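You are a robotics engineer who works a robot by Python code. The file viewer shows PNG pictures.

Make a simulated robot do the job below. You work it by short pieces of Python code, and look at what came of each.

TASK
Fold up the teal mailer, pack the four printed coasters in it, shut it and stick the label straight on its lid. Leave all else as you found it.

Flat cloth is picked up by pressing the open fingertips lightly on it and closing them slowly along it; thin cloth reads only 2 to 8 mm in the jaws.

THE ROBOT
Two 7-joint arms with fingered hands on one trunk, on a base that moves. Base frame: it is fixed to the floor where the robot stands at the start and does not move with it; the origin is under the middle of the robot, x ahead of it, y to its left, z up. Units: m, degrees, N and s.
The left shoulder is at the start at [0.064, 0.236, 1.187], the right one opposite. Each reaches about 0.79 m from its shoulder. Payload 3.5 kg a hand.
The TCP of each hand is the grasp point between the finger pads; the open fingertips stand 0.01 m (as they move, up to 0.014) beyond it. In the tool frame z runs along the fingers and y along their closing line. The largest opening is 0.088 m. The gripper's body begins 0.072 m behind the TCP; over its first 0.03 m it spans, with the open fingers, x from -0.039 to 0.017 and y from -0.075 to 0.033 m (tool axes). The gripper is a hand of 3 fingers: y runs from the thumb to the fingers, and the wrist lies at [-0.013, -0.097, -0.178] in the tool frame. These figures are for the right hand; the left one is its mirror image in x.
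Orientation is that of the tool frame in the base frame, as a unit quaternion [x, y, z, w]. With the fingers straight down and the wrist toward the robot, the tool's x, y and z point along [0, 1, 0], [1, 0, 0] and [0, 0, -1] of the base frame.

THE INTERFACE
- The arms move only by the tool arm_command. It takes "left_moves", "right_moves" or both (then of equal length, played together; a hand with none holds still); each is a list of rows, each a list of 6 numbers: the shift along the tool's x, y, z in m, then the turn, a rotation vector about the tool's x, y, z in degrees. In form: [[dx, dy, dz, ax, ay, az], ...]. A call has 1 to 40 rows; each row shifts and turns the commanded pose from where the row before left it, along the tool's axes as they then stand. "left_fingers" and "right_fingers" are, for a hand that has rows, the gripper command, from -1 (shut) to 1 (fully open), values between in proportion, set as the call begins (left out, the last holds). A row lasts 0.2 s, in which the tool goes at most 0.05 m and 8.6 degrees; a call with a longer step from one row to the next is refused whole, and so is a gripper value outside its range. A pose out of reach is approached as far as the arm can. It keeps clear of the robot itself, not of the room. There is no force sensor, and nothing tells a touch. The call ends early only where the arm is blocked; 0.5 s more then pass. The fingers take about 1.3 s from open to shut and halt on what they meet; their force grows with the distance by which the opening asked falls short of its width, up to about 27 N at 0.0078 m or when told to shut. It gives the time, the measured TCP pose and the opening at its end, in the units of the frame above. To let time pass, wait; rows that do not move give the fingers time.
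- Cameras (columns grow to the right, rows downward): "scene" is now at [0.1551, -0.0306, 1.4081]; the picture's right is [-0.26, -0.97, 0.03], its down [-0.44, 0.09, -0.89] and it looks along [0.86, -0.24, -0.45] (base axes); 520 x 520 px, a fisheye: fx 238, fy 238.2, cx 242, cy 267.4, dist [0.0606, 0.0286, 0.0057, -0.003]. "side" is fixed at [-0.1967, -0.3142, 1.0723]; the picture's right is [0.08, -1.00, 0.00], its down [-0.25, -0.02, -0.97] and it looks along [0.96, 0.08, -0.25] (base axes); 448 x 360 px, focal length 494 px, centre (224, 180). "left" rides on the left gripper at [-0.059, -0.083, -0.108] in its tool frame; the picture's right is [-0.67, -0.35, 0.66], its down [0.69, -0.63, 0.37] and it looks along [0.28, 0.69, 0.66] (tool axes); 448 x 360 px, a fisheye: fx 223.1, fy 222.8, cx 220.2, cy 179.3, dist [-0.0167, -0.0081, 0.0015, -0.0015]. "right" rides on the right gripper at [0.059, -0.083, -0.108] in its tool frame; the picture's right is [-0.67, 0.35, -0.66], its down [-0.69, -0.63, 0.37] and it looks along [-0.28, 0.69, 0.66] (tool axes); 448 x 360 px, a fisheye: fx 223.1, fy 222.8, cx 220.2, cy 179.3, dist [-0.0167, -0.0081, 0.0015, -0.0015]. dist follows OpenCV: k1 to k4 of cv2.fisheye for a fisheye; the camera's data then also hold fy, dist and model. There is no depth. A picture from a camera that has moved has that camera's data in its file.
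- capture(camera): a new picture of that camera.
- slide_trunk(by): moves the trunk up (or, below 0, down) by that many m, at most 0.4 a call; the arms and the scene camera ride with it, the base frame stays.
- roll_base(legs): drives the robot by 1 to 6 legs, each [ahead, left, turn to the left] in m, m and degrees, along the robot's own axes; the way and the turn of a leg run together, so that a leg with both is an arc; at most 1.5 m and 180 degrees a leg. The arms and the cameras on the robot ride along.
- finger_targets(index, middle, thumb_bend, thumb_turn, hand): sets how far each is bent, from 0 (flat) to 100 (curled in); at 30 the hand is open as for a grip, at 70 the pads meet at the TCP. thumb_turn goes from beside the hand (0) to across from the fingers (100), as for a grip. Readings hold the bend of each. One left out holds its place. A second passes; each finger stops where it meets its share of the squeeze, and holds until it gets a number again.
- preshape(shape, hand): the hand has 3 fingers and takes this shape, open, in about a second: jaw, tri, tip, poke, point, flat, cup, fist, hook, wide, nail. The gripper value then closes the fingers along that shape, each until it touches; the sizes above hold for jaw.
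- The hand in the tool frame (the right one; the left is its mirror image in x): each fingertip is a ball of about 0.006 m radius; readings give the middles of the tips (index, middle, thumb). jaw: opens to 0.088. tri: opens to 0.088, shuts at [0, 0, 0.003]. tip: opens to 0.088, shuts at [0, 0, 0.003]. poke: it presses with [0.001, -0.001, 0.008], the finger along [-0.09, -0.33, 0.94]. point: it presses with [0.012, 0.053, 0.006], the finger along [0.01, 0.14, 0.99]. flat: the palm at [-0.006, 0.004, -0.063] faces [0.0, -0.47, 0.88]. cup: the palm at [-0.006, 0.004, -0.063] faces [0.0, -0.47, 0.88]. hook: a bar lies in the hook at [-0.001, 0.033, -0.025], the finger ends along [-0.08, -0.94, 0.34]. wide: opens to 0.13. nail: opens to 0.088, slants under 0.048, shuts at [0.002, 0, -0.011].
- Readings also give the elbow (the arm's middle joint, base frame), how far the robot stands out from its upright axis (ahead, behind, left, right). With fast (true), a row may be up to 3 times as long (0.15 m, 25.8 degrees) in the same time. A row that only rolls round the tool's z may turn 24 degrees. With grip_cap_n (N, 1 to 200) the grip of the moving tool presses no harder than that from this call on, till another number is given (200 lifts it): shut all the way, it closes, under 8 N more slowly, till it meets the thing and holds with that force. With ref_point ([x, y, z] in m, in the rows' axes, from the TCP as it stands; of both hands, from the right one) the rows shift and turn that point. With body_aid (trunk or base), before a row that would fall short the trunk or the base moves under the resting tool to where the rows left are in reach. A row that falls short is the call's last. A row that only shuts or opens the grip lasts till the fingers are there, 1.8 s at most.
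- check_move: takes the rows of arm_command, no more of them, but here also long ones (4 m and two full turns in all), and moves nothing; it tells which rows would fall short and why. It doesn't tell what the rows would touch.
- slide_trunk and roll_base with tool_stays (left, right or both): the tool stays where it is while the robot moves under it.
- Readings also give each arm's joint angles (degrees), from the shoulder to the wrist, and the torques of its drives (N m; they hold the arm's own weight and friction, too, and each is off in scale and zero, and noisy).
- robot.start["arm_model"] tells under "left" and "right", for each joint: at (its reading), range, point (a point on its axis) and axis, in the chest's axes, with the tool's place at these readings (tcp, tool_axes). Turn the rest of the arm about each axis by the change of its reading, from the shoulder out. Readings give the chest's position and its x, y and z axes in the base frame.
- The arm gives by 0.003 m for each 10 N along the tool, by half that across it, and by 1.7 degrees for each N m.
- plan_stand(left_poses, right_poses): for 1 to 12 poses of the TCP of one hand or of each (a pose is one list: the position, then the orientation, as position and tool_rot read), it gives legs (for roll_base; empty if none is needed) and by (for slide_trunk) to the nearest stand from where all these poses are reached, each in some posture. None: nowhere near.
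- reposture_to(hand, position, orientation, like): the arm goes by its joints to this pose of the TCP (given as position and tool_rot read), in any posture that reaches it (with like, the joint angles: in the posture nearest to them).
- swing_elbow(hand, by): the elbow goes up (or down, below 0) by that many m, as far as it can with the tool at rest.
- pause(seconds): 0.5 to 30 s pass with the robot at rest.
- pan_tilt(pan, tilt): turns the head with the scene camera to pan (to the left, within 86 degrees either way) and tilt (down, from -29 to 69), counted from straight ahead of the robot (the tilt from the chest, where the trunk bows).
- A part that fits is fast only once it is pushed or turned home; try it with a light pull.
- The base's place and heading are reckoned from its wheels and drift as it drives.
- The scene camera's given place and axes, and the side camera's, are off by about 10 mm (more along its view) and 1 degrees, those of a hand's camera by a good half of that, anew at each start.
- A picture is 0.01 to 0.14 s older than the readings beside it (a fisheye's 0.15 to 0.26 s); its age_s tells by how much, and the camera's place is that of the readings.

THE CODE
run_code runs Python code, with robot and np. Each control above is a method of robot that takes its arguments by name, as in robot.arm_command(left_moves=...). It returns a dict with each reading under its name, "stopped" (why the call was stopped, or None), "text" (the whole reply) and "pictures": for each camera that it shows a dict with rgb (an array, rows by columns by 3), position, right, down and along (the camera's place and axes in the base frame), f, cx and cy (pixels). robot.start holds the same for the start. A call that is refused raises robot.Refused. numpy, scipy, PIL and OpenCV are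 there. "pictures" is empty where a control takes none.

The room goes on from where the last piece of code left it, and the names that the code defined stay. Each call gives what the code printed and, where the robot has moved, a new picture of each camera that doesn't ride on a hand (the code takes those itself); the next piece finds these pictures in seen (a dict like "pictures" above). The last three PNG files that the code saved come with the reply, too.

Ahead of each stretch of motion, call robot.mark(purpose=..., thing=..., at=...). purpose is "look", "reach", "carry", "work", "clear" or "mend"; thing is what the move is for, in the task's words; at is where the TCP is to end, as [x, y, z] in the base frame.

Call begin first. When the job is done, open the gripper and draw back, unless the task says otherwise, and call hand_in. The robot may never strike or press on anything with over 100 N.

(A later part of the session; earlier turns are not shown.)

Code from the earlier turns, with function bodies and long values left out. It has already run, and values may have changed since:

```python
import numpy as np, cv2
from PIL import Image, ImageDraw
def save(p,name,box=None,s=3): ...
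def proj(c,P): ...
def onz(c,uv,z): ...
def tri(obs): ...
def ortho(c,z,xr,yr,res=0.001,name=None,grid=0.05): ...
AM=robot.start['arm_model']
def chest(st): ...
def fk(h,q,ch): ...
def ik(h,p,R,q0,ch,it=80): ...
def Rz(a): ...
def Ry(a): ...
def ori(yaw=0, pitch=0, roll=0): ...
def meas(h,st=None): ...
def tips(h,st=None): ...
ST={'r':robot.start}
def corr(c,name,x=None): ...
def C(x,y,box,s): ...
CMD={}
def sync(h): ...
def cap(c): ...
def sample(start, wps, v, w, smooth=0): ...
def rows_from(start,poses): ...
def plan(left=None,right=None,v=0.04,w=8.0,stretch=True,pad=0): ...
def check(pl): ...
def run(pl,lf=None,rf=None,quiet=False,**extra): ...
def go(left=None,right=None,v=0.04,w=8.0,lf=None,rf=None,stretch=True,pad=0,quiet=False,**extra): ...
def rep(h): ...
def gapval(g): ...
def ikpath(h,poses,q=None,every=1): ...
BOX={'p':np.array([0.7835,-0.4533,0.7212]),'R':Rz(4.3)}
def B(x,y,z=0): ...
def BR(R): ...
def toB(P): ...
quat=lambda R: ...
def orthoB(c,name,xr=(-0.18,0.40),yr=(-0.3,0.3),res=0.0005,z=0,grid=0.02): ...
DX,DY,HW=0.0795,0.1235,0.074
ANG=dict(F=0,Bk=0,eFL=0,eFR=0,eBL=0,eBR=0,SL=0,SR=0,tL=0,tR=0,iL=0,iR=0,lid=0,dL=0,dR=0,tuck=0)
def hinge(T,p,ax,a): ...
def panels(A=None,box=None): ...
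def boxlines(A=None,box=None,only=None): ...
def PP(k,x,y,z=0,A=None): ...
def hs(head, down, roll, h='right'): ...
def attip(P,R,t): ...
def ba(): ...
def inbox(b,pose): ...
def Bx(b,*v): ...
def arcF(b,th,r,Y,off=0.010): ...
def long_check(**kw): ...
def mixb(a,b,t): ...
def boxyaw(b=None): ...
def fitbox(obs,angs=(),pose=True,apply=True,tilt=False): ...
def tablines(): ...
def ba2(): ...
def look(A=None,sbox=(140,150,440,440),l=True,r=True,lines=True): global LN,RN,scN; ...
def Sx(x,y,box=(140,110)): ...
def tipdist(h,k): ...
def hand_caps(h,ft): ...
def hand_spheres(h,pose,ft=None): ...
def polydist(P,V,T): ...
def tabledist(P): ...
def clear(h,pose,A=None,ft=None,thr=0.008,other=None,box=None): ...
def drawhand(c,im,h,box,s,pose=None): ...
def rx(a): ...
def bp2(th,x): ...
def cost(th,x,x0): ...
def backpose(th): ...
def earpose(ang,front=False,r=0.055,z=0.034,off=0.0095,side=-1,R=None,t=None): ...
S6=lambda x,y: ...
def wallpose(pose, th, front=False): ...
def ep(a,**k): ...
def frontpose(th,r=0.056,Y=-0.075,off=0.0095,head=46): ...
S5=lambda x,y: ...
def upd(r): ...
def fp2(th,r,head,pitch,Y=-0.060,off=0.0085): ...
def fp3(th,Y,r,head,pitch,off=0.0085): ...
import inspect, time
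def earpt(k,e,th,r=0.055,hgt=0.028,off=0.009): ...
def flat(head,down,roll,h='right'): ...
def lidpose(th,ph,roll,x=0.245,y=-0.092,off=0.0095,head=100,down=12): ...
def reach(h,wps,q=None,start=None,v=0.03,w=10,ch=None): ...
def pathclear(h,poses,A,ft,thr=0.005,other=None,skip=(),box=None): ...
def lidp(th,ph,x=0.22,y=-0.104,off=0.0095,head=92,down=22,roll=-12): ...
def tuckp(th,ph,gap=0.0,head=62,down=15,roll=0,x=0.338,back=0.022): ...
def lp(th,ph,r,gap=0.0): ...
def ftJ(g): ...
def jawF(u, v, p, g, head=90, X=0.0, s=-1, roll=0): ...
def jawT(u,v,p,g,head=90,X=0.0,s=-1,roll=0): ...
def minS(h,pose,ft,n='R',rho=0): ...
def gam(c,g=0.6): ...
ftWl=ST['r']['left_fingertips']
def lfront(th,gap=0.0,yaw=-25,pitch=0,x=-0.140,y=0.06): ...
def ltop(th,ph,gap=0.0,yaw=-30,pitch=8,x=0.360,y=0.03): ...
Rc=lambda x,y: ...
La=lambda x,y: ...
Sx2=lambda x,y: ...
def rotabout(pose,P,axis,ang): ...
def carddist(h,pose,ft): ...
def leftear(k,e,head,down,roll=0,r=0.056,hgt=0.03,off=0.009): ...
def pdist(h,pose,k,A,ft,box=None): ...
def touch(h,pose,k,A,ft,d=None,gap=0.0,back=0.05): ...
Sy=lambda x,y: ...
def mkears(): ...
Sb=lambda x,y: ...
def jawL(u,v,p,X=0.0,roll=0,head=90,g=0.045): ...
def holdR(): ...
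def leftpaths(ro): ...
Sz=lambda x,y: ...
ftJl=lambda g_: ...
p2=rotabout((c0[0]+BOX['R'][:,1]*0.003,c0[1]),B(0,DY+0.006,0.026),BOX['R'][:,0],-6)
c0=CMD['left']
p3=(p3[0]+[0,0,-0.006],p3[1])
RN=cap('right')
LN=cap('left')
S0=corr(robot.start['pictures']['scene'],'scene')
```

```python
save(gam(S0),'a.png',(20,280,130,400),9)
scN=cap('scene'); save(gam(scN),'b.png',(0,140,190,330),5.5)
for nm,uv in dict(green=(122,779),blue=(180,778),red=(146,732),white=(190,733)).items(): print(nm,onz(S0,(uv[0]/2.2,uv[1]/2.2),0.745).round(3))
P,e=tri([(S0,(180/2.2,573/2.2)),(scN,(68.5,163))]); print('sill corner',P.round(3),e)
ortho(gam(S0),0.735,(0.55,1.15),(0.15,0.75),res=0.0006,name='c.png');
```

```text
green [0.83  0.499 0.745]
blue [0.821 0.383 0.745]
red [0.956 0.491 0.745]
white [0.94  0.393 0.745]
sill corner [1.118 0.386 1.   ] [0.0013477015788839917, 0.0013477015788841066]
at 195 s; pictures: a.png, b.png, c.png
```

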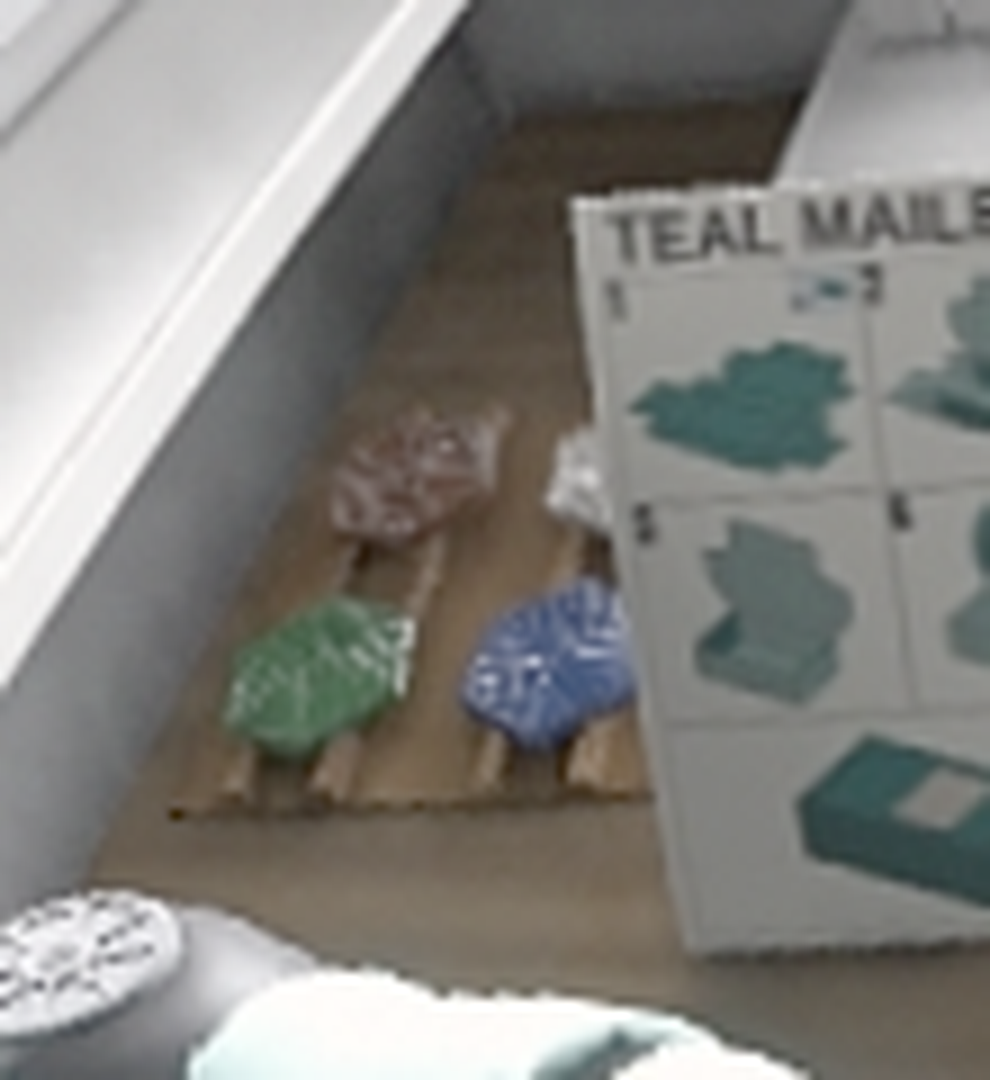

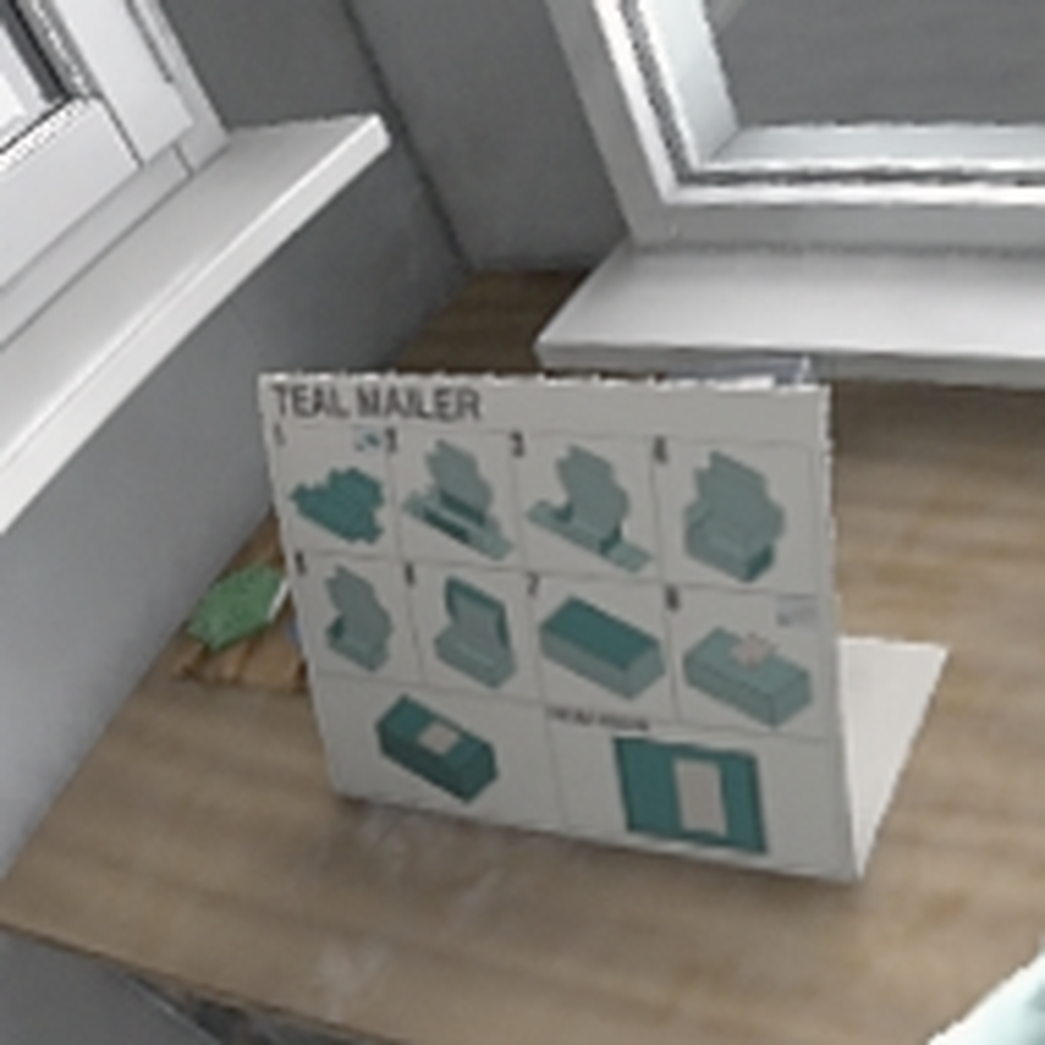

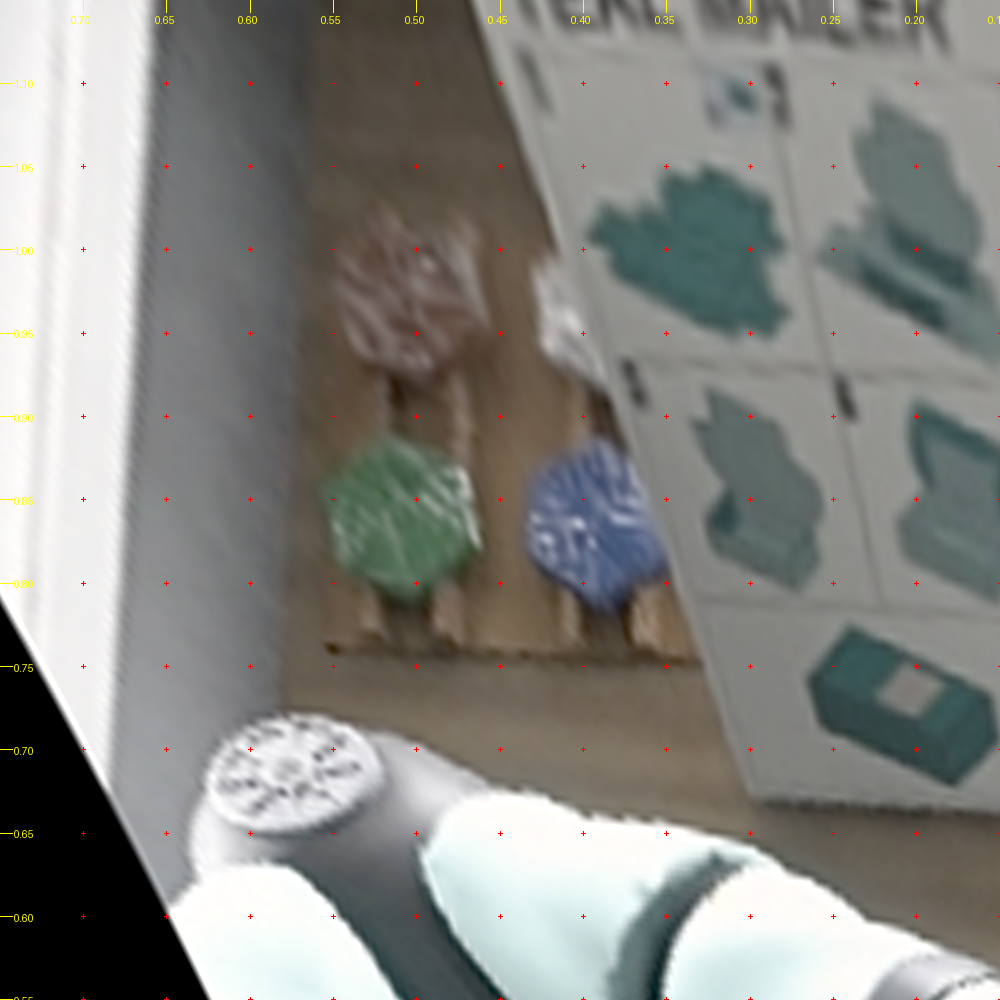

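```python
Sa=lambda x,y: C(x,y,(20,280,130,400),9); Sb=lambda x,y: C(x,y,(0,140,190,330),5.5)
print('card TL',tri([(S0,Sa(572,200)),(scN,Sb(258,376))]))
print('card TR',tri([(S0,(454/2.2,646/2.2)),(scN,Sb(830,386))]))
print('card BL',onz(S0,Sa(688,950),0.7192),onz(scN,Sb(335,795),0.7192),'BR',onz(S0,(472/2.2,826/2.2),0.7192),onz(scN,Sb(860,878),0.7192),onz(scN,Sb(948,648),0.7192))
print('wall',[onz(S0,Sa(*p),0.7192).round(3) for p in ((510,120),(330,410),(95,870))],[onz(scN,Sb(*p),0.7192).round(3) for p in ((475,272),(180,620),(0,905))])
print('sill lower edge',tri([(S0,C(497,688,(0,150),6)),(scN,Sb(388,145))]))
for z in (0.96,0.975,0.99):
    print(z,[onz(S0,Sa(*p),z).round(3)[:2] for p in ((470,0),(220,360),(0,690))],[onz(scN,Sb(*p),z).round(3)[:2] for p in ((200,335),(0,532))])
print('green',tri([(S0,Sa(320,675)),(scN,Sb(238,605))]))
print('rack corner',tri([(S0,Sa(172,812)),(scN,Sb(175,678))]))
def armcaps(h,q,ch):
    p,R,pts,axs=fk(h,q,ch); w=p+R@np.array([-0.013*(1 if h=='right' else -1),-0.097,-0.178])
    return [('sh',pts[0],pts[1],0.07),('up',pts[1],pts[3],0.058),('el',pts[3],pts[4],0.06),('fo',pts[4],pts[5],0.048),('wr',pts[5],w,0.05)]
def armsph(h,q,ch):
    P=[];Rr=[];K=[]
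    for k,a,b,r in armcaps(h,q,ch):
        for t in np.linspace(0,1,max(2,int(np.linalg.norm(b-a)/0.025)+1)): P.append(a+(b-a)*t); Rr.append(r); K.append(k)
    return np.array(P),np.array(Rr),np.array(K)
im=Image.fromarray(scN['rgb']).resize((1300,1300),Image.LANCZOS); d=ImageDraw.Draw(im)
for h in ('left','right'):
    P,r,K=armsph(h,ST['r'][h+'_joint angles'],chest(ST['r']))
    for p,rr in zip(P,r):
        v=p-scN['position']; v/=np.linalg.norm(v); e1=np.cross(v,[0.1,0.2,1]); e1/=np.linalg.norm(e1); e2=np.cross(v,e1)
        uv=proj(scN,np.array([p+rr*(np.cos(t)*e1+np.sin(t)*e2) for t in np.linspace(0,2*np.pi,25)]))
        d.line([((u[0]+.5)*2.5,(u[1]+.5)*2.5) for u in uv],fill=(255,60,60))
im.save('a.png')
```

```text
card TL (array([0.8334, 0.3024, 0.9729]), [0.0008813797826464396, 0.0008813797826466483])
card TR (array([ 0.8147, -0.1215,  0.9657]), [0.0035155015164929394, 0.0035155015164920938])
card BL [0.6854 0.3079 0.7192] [0.6853 0.3109 0.7192] BR [ 0.6593 -0.1114  0.7192] [ 0.6662 -0.1138  0.7192] [ 0.849  -0.1232  0.7192]
wall [array([1.33 , 0.568, 0.719]), array([1.05 , 0.586, 0.719]), array([0.747, 0.593, 0.719])] [array([1.336, 0.567, 0.719]), array([0.837, 0.598, 0.719]), array([0.555, 0.591, 0.719])]
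sill lower edge (array([1.123 , 0.3909, 0.981 ]), [9.255412582268396e-06, 9.255412582309023e-06])
0.96 [array([1.029, 0.415]), array([0.769, 0.428]), array([0.609, 0.441])] [array([0.904, 0.431]), array([0.706, 0.461])]
0.975 [array([0.999, 0.4  ]), array([0.749, 0.413]), array([0.594, 0.425])] [array([0.883, 0.4  ]), array([0.691, 0.429])]
0.99 [array([0.97 , 0.385]), array([0.728, 0.397]), array([0.578, 0.409])] [array([0.861, 0.37 ]), array([0.677, 0.397])]
green (array([0.8366, 0.5064, 0.7396]), [0.002272492552970264, 0.0022724925529703064])
rack corner (array([0.7883, 0.5785, 0.7048]), [0.0015187458957748067, 0.0015187458957751994])
at 195 s; pictures: a.png
```

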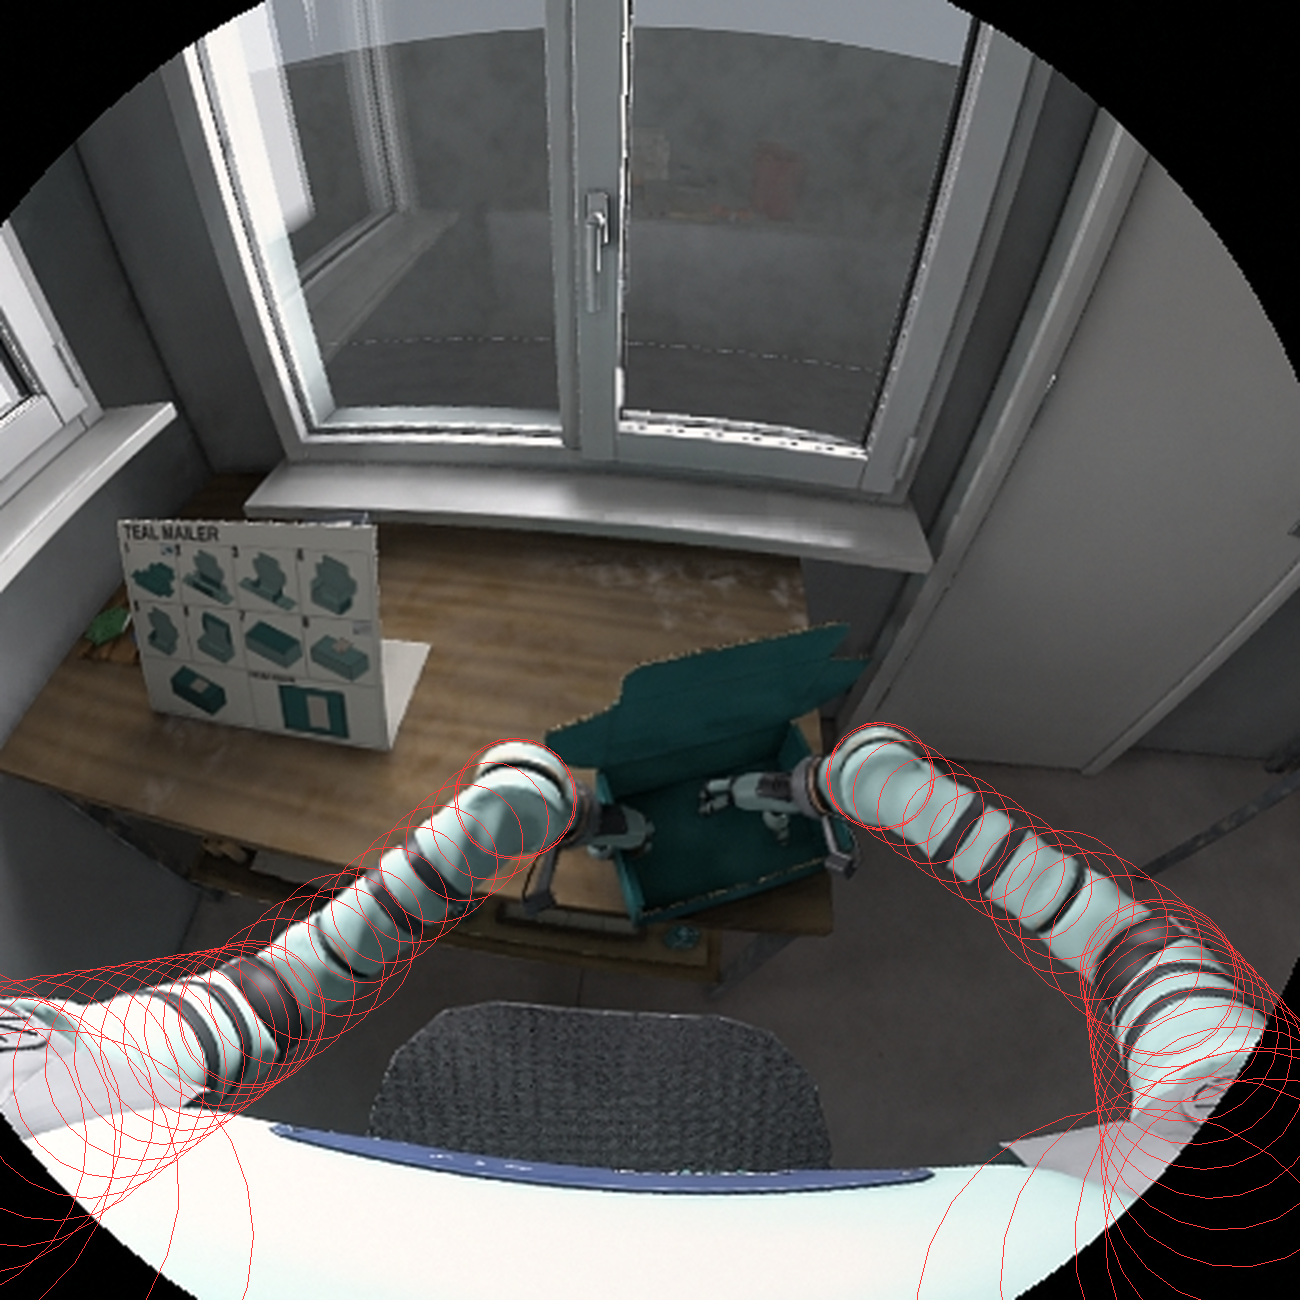

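```python
CARD=np.array([(0.663,-0.113,0.72),(0.685,0.309,0.72),(0.835,0.302,0.973),(0.813,-0.121,0.973)])
ENV=dict(off=np.zeros(2))
def envdist(P,r):
    P=P-np.r_[ENV['off'],0]
    ex=CARD[1]-CARD[0]; ex/=np.linalg.norm(ex); n=np.cross(ex,CARD[3]-CARD[0]); n/=np.linalg.norm(n)
    out={'card':polydist(P,CARD,(np.stack([ex,np.cross(n,ex),n],1),CARD[0]))-r}
    dy=0.391+0.055*(1.123-P[:,0])-P[:,1]; dz=np.maximum(0.976-P[:,2],P[:,2]-1.003)
    out['sill']=np.hypot(np.maximum(dy,0),np.maximum(dz,0))+np.minimum(np.maximum(dy,dz),0)-r
    out['wall']=0.567+0.045*(1.333-P[:,0])-P[:,1]-r-np.where(P[:,2]>1.0,0.05,0)
    out['table']=tabledist(P)-r
    return out
def armcaps(h,q,ch):
    p,R,pts,axs=fk(h,q,ch); w=p+R@np.array([-0.013*(1 if h=='right' else -1),-0.097,-0.178])
    return [('sh',pts[0],pts[1],0.066),('up',pts[1],pts[3],0.052),('el',pts[3],pts[4],0.052),('fo',pts[4],pts[5],0.042),('wr',pts[5],w,0.048)]
def envclear(h,q,ch,ft,thr=0.03,pose=None):
    P,r,K=armsph(h,q,ch); P2,r2,K2=hand_spheres(h,pose or fk(h,q,ch)[:2],ft)
    P=np.r_[P,P2]; r=np.r_[r,r2]; K=np.r_[K,K2]; out={}
    for k,d in envdist(P,r).items():
        if k=='table': d=np.where((K=='f')|(K=='th'),1,d)
        i=d.argmin()
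        if d[i]<thr: out[k+':'+K[i]]=round(float(d[i])*1e3)
    return out
def chestat(x,y,hd,tr):
    t=-tr/0.09; return np.array([x,y,1.1767-0.0944*t])+Rz(hd)@[0.0046+0.0345*t,0,0], Rz(hd)@Ry(6.3+6.6*t)
CO=dict(green=(0.835,0.505),blue=(0.825,0.388),red=(0.962,0.497),white=(0.95,0.385))
qL0=np.array([30,15,0,90,60,-60,-30.])
def tryall(stand,yaw,roll,verbose=False):
    ch=chestat(*stand); R=ori(yaw,0,roll); worst=1e9; mm=1e9; info=[]
    for k,xy in CO.items():
        wp=[(np.array([0.58,0.42,0.80]),R),(np.array([*xy,0.76]),R),(np.array([*xy,0.738]),R)]
        e,m,Q=reach('left',wp,q=qL0,ch=ch,v=0.08,w=25)
        if e>0.003: return None
        c=envclear('left',Q[-1],ch,ftWl,0.1); w=min(c.values()); worst=min(worst,w); mm=min(mm,m); info.append((k,min(c,key=c.get),w,fk('left',Q[-1],ch)[2][3].round(2).tolist()))
    if verbose: print(info)
    return worst,round(mm)
for stand in ((0.23,0.05,-3,-0.09),(0.23,0.05,-3,-0.18)):
    print(stand)
    for yaw,roll in ((-22,-15),(-22,-28),(-50,-25),(8,0),(8,-12),(38,20),(38,32),(60,40)):
        print(yaw,roll,tryall(stand,yaw,roll,True))
```

```text
(0.23, 0.05, -3, -0.09)
-22 -15 None
-22 -28 None
-50 -25 None
[('green', 'sill:up', -29, [0.45, 0.5, 0.89]), ('blue', 'card:cam', -2, [0.46, 0.4, 0.82]), ('red', 'sill:el', -40, [0.61, 0.39, 0.99]), ('white', 'sill:wrist', 14, [0.57, 0.37, 0.9])]
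8 0 (-40, 0)
8 -12 None
38 20 None
38 32 None
60 40 None
(0.23, 0.05, -3, -0.18)
-22 -15 None
-22 -28 None
-50 -25 None
8 0 None
8 -12 None
38 20 None
38 32 None
60 40 None
at 195 s; pictures: none, as the robot has not moved
```

```python
rng=np.random.default_rng(0)
def iksols(h,p,R,ch,n=14,seeds=()):
    rg=np.array(AM[h]['range']); out=[]
    S=list(seeds)+[np.r_[rng.uniform(10,90),rng.uniform(-15,60),rng.uniform(-80,60),rng.uniform(30,110),rng.uniform(-150,150),rng.uniform(-140,140),rng.uniform(-150,150)] for i in range(n)]
    for q0 in S:
        q,e,a,pts=ik(h,np.array(p,float),R,q0,ch,60)
        if e<0.001 and a<0.5: out.append((q,np.minimum(q-rg[:,0],rg[:,1]-q).min(),pts[3]))
    return out
t0=time.time()
for stand in ((0.24,0.05,-3,-0.13),):
    ch=chestat(*stand); print(stand,ch[0])
    for yaw,roll in ((-22,15),(-22,28),(-50,25),(8,0),(38,-20),(38,-32),(60,-40)):
        for k in ('green','red','white'):
            S=iksols('left',(*CO[k],0.738),ori(yaw,0,roll),ch,10)
            L=[(min(envclear('left',q,ch,ftWl,0.2).items(),key=lambda x:x[1]),round(m),q.round().astype(int).tolist(),el.round(2).tolist()) for q,m,el in S]
            L.sort(key=lambda x:-x[0][1]); print(yaw,roll,k,len(L),L[:1])
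print(time.time()-t0)
```

```text
(0.24, 0.05, -3, -0.13) [0.2944 0.0472 1.0403]
-22 15 green 8 [(('sill:wrist', 13), 52, [34, 29, 31, 90, 61, -99, -12], [0.49, 0.42, 0.79])]
-22 15 red 9 [(('sill:wrist', 13), 48, [58, 35, 21, 50, 49, -77, -25], [0.59, 0.41, 0.88])]
-22 15 white 10 [(('sill:wrist', 15), 43, [54, 20, 22, 71, 39, -88, -10], [0.58, 0.34, 0.83])]
-22 28 green 8 [(('sill:wrist', 25), 19, [72, -4, 86, 99, 14, -94, -73], [0.6, 0.22, 0.86])]
-22 28 red 8 [(('sill:wrist', 25), 6, [61, 18, 46, 62, 158, 75, 96], [0.6, 0.33, 0.85])]
-22 28 white 8 [(('card:wrist', 12), 57, [49, 34, -5, 77, 39, -78, 6], [0.56, 0.41, 0.84])]
-50 25 green 10 [(('wall:wr', 8), 33, [57, 10, 70, 88, 53, -124, -62], [0.57, 0.31, 0.82])]
-50 25 red 10 [(('wall:wr', 10), 28, [81, 22, 91, 47, 136, 88, 40], [0.64, 0.33, 0.93])]
-50 25 white 9 [(('sill:wrist', 22), 54, [50, 31, 10, 70, 63, -81, -38], [0.56, 0.4, 0.84])]
8 0 green 7 [(('sill:wrist', 10), 26, [70, 3, 81, 92, 13, -103, -24], [0.61, 0.26, 0.86])]
8 0 red 8 [(('sill:wrist', 10), 47, [59, 36, 18, 49, 43, -77, 13], [0.59, 0.41, 0.88])]
8 0 white 7 [(('sill:wrist', 14), 60, [53, 37, -4, 69, 49, -84, 41], [0.57, 0.41, 0.86])]
38 -20 green 6 [(('wall:f', 22), 25, [60, 2, 73, 96, 21, -99, 16], [0.57, 0.27, 0.82])]
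38 -20 red 8 [(('wall:f', 24), 56, [52, 36, 18, 58, 40, -74, 51], [0.57, 0.42, 0.86])]
38 -20 white 6 [(('card:fo', 11), 34, [54, 11, 32, 77, 19, -86, 52], [0.57, 0.3, 0.81])]
38 -32 green 10 [(('sill:up', 1), 51, [17, 50, 14, 93, 63, -65, 69], [0.41, 0.51, 0.84])]
38 -32 red 7 [(('wall:f', 19), 19, [76, 15, 87, 60, 145, 74, 145], [0.63, 0.3, 0.9])]
38 -32 white 10 [(('card:fo', 29), 34, [50, 11, 36, 79, 28, -79, 49], [0.55, 0.31, 0.8])]
60 -40 green 5 [(('wall:f', 9), 43, [16, 39, 16, 101, 39, -70, 98], [0.4, 0.48, 0.8])]
60 -40 red 9 [(('wall:f', 12), 34, [57, 11, 55, 71, 11, -64, 50], [0.58, 0.31, 0.82])]
60 -40 white 6 [(('card:wrist', 12), 3, [40, 29, 2, 84, 161, 74, -114], [0.52, 0.4, 0.8])]
4.258064270019531
at 195 s; pictures: none, as the robot has not moved
```

```python
import inspect, os
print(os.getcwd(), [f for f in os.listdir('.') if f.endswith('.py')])
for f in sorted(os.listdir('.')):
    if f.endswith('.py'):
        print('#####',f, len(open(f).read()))
print(BOX, ANG)
print(meas('left'), meas('right'))
```

```text
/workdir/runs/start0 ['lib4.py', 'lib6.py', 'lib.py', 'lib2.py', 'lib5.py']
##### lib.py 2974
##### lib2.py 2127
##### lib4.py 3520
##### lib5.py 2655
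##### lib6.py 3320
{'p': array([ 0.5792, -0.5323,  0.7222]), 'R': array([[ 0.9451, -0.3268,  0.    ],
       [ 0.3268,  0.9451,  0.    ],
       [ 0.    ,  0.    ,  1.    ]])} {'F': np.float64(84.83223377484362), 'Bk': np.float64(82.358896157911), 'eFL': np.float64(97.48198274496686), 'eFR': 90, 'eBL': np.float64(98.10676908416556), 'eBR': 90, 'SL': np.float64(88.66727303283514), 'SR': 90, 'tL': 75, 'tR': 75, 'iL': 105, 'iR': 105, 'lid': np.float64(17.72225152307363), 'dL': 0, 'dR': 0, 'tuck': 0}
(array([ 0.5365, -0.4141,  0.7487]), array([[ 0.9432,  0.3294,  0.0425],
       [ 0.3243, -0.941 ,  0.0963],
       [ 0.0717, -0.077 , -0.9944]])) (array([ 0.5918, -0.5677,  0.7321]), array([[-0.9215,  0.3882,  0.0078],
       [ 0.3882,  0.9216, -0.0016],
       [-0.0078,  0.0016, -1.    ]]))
at 195 s; pictures: none, as the robot has not moved
```

```python
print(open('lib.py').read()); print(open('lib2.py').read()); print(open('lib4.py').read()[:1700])
look()
```

```text
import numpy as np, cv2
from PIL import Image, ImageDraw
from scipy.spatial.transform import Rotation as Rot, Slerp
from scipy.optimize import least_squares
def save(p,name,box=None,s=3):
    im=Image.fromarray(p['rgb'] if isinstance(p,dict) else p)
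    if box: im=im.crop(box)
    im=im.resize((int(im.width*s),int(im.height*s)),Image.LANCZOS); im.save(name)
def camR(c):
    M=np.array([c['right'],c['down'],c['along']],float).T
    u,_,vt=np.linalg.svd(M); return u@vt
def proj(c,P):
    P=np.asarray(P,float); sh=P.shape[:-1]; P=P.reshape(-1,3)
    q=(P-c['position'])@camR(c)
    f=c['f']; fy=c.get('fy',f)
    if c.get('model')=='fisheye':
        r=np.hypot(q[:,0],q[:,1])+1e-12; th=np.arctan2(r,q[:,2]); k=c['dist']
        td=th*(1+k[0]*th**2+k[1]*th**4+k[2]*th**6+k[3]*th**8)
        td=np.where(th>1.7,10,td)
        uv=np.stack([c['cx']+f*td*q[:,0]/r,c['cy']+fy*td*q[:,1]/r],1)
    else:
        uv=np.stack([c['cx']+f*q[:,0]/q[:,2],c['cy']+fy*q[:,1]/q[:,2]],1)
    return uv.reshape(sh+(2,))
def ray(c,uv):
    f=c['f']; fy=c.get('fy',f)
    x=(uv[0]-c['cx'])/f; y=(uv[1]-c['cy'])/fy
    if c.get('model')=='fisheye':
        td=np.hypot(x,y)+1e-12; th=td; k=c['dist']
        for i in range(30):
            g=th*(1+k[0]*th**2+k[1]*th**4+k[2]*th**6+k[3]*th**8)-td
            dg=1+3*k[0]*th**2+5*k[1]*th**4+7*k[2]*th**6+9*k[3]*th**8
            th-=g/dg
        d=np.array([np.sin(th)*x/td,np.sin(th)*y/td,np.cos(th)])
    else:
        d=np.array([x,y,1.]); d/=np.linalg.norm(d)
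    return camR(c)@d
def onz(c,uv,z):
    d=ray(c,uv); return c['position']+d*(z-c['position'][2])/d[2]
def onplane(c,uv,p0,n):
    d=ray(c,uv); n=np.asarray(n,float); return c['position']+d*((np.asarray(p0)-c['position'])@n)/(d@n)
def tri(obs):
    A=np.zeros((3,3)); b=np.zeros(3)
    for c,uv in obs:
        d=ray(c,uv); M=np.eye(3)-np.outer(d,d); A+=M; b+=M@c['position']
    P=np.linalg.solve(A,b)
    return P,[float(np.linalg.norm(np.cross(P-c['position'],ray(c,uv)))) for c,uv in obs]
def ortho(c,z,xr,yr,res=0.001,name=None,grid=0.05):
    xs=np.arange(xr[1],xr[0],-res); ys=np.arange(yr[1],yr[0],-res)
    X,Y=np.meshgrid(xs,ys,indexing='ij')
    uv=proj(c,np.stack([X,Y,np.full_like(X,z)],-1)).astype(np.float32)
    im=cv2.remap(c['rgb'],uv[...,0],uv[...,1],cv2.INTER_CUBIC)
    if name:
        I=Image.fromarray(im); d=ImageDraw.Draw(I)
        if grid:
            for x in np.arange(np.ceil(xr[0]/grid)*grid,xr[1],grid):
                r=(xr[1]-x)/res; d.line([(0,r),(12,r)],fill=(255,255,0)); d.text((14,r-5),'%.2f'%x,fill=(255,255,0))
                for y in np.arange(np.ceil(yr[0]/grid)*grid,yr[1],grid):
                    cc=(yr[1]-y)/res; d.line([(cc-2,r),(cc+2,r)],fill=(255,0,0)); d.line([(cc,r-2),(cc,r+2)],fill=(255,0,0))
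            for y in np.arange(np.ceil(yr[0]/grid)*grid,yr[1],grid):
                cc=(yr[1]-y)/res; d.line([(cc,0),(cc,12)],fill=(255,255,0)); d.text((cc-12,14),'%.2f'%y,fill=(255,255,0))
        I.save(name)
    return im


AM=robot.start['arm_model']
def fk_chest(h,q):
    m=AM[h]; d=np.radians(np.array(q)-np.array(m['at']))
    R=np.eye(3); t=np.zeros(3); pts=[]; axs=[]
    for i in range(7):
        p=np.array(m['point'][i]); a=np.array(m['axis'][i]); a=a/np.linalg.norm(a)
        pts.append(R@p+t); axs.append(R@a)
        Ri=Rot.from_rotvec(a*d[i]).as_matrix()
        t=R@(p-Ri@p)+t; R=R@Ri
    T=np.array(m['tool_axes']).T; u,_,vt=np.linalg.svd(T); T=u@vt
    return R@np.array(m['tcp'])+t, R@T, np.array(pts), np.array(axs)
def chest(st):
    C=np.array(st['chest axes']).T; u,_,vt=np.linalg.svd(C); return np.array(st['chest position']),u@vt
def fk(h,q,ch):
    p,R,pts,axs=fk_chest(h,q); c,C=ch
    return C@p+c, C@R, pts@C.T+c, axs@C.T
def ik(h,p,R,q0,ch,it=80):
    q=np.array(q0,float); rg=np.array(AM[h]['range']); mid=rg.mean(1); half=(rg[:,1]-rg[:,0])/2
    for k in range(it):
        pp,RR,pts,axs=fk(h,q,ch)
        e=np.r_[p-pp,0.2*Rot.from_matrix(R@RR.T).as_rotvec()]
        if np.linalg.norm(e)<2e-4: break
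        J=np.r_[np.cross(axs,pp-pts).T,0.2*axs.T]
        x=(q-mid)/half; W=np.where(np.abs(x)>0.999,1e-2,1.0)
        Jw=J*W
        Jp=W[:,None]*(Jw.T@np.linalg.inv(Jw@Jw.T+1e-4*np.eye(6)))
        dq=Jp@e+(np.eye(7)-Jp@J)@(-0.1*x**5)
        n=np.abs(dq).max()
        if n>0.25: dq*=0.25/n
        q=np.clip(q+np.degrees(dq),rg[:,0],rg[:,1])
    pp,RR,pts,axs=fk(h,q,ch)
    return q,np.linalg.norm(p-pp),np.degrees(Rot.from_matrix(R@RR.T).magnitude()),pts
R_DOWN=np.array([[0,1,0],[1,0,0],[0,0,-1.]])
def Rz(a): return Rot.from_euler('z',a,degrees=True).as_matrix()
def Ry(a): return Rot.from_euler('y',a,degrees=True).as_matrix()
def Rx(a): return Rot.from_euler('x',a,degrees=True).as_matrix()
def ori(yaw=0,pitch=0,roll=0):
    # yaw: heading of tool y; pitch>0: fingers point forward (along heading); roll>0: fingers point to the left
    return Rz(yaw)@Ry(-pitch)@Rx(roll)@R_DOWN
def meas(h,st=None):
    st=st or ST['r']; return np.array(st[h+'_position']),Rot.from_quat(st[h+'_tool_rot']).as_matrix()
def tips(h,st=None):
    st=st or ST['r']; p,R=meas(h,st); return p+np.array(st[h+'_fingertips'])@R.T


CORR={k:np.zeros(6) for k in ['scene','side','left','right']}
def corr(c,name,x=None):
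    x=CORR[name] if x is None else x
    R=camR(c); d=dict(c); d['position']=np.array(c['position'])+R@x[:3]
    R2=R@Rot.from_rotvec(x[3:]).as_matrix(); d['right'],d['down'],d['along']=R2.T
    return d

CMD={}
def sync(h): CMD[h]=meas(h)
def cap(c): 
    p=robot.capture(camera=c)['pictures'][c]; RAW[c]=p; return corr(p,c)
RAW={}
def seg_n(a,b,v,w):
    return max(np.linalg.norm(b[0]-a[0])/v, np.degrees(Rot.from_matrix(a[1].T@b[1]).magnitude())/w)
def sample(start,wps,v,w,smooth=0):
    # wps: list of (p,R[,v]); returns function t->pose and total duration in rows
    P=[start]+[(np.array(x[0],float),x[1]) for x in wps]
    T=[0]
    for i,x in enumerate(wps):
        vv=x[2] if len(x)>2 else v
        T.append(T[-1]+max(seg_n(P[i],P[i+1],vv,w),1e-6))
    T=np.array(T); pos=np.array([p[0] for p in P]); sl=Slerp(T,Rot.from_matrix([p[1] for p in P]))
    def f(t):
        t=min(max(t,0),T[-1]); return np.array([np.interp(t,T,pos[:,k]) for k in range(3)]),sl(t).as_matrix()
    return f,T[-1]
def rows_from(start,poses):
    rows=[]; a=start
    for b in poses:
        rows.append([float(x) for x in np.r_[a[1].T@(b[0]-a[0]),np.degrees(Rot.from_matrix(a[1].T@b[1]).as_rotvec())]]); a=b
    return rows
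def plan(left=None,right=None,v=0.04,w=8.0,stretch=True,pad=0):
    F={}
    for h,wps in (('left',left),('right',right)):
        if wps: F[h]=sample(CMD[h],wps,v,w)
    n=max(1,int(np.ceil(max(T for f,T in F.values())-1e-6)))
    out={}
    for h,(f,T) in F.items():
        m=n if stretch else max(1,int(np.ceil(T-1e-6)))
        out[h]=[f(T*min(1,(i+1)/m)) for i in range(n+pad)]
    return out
at 195 s; pictures: a.png, b.png, c.png
```

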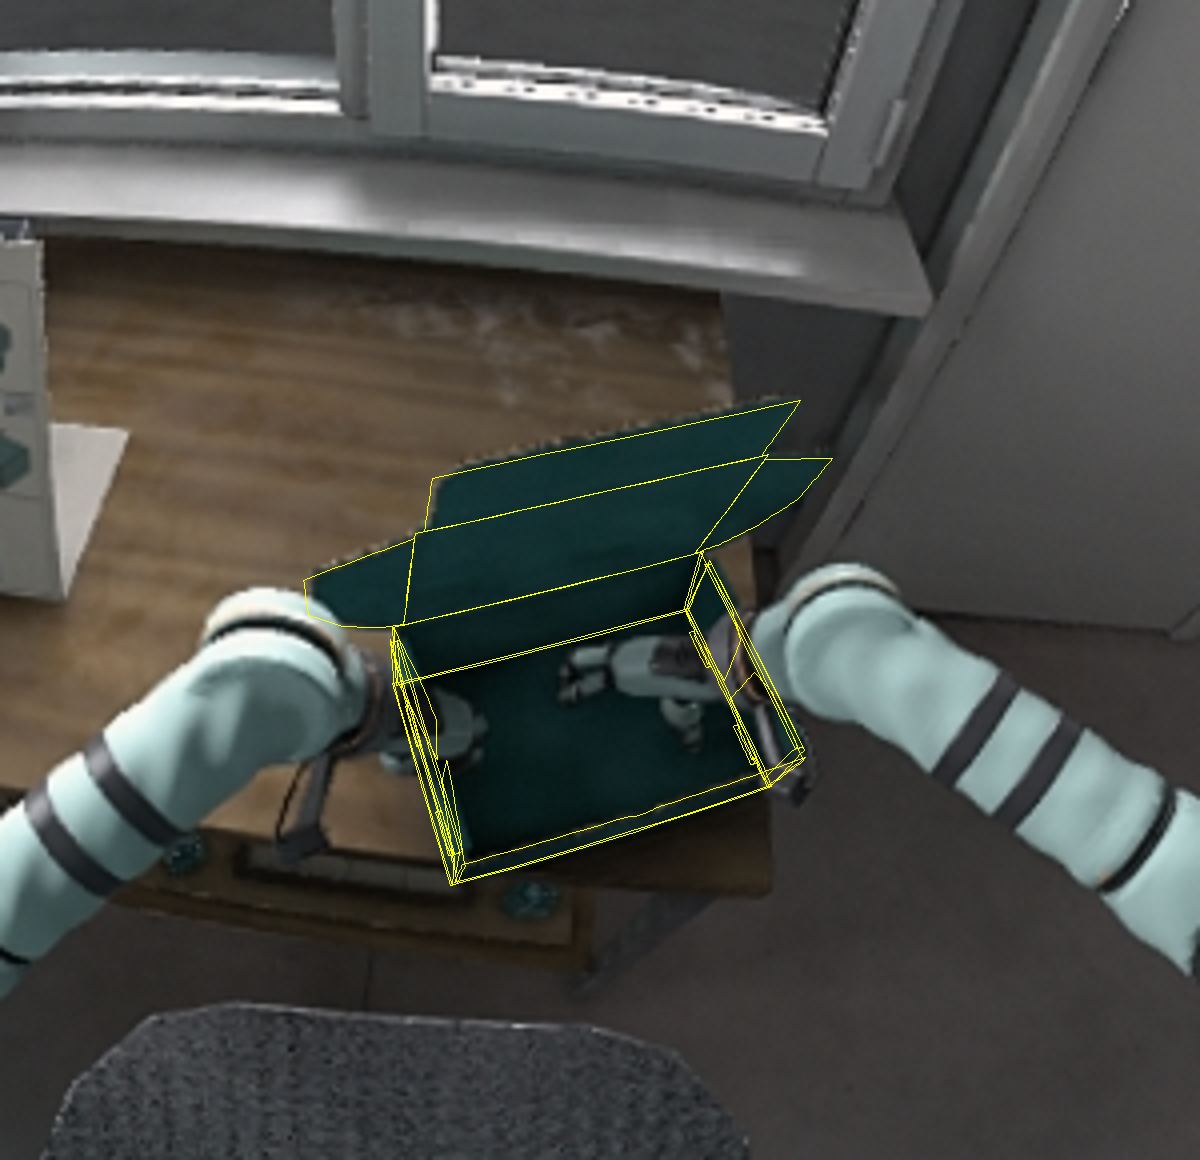

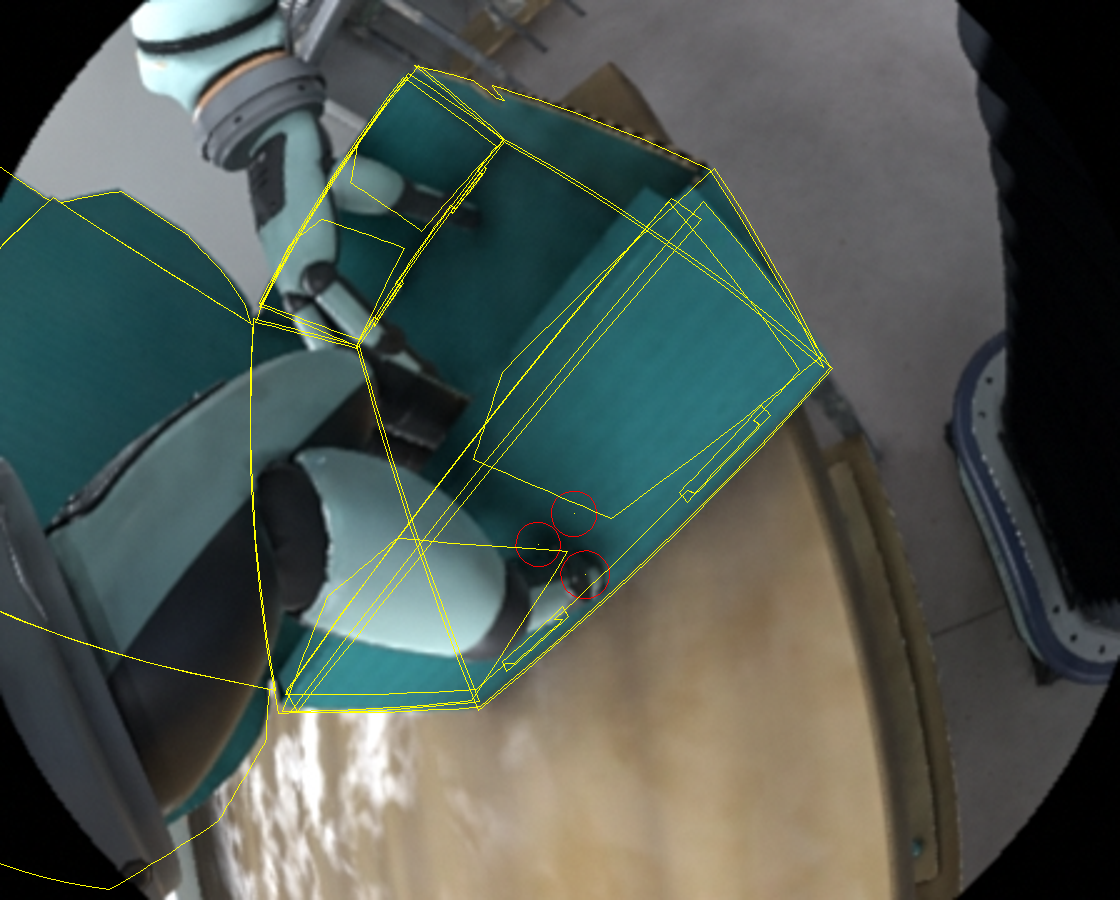

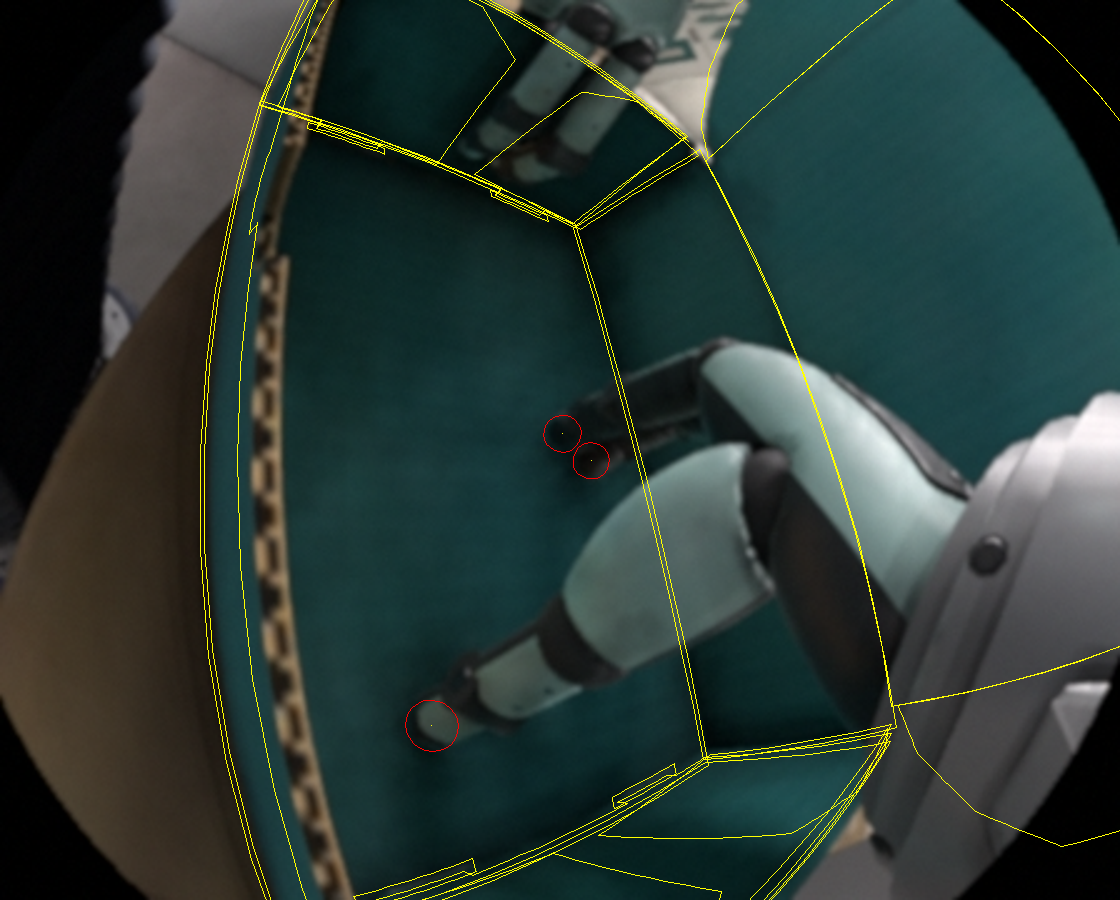

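```python
save(gam(scN,0.7),'a.png',None,2.2)
save(gam(RN,0.5),'b.png',(100,0,300,130),6)
save(gam(S0,0.7),'c.png',None,2.2)
```

```text
at 195 s; pictures: a.png, b.png, c.png
```

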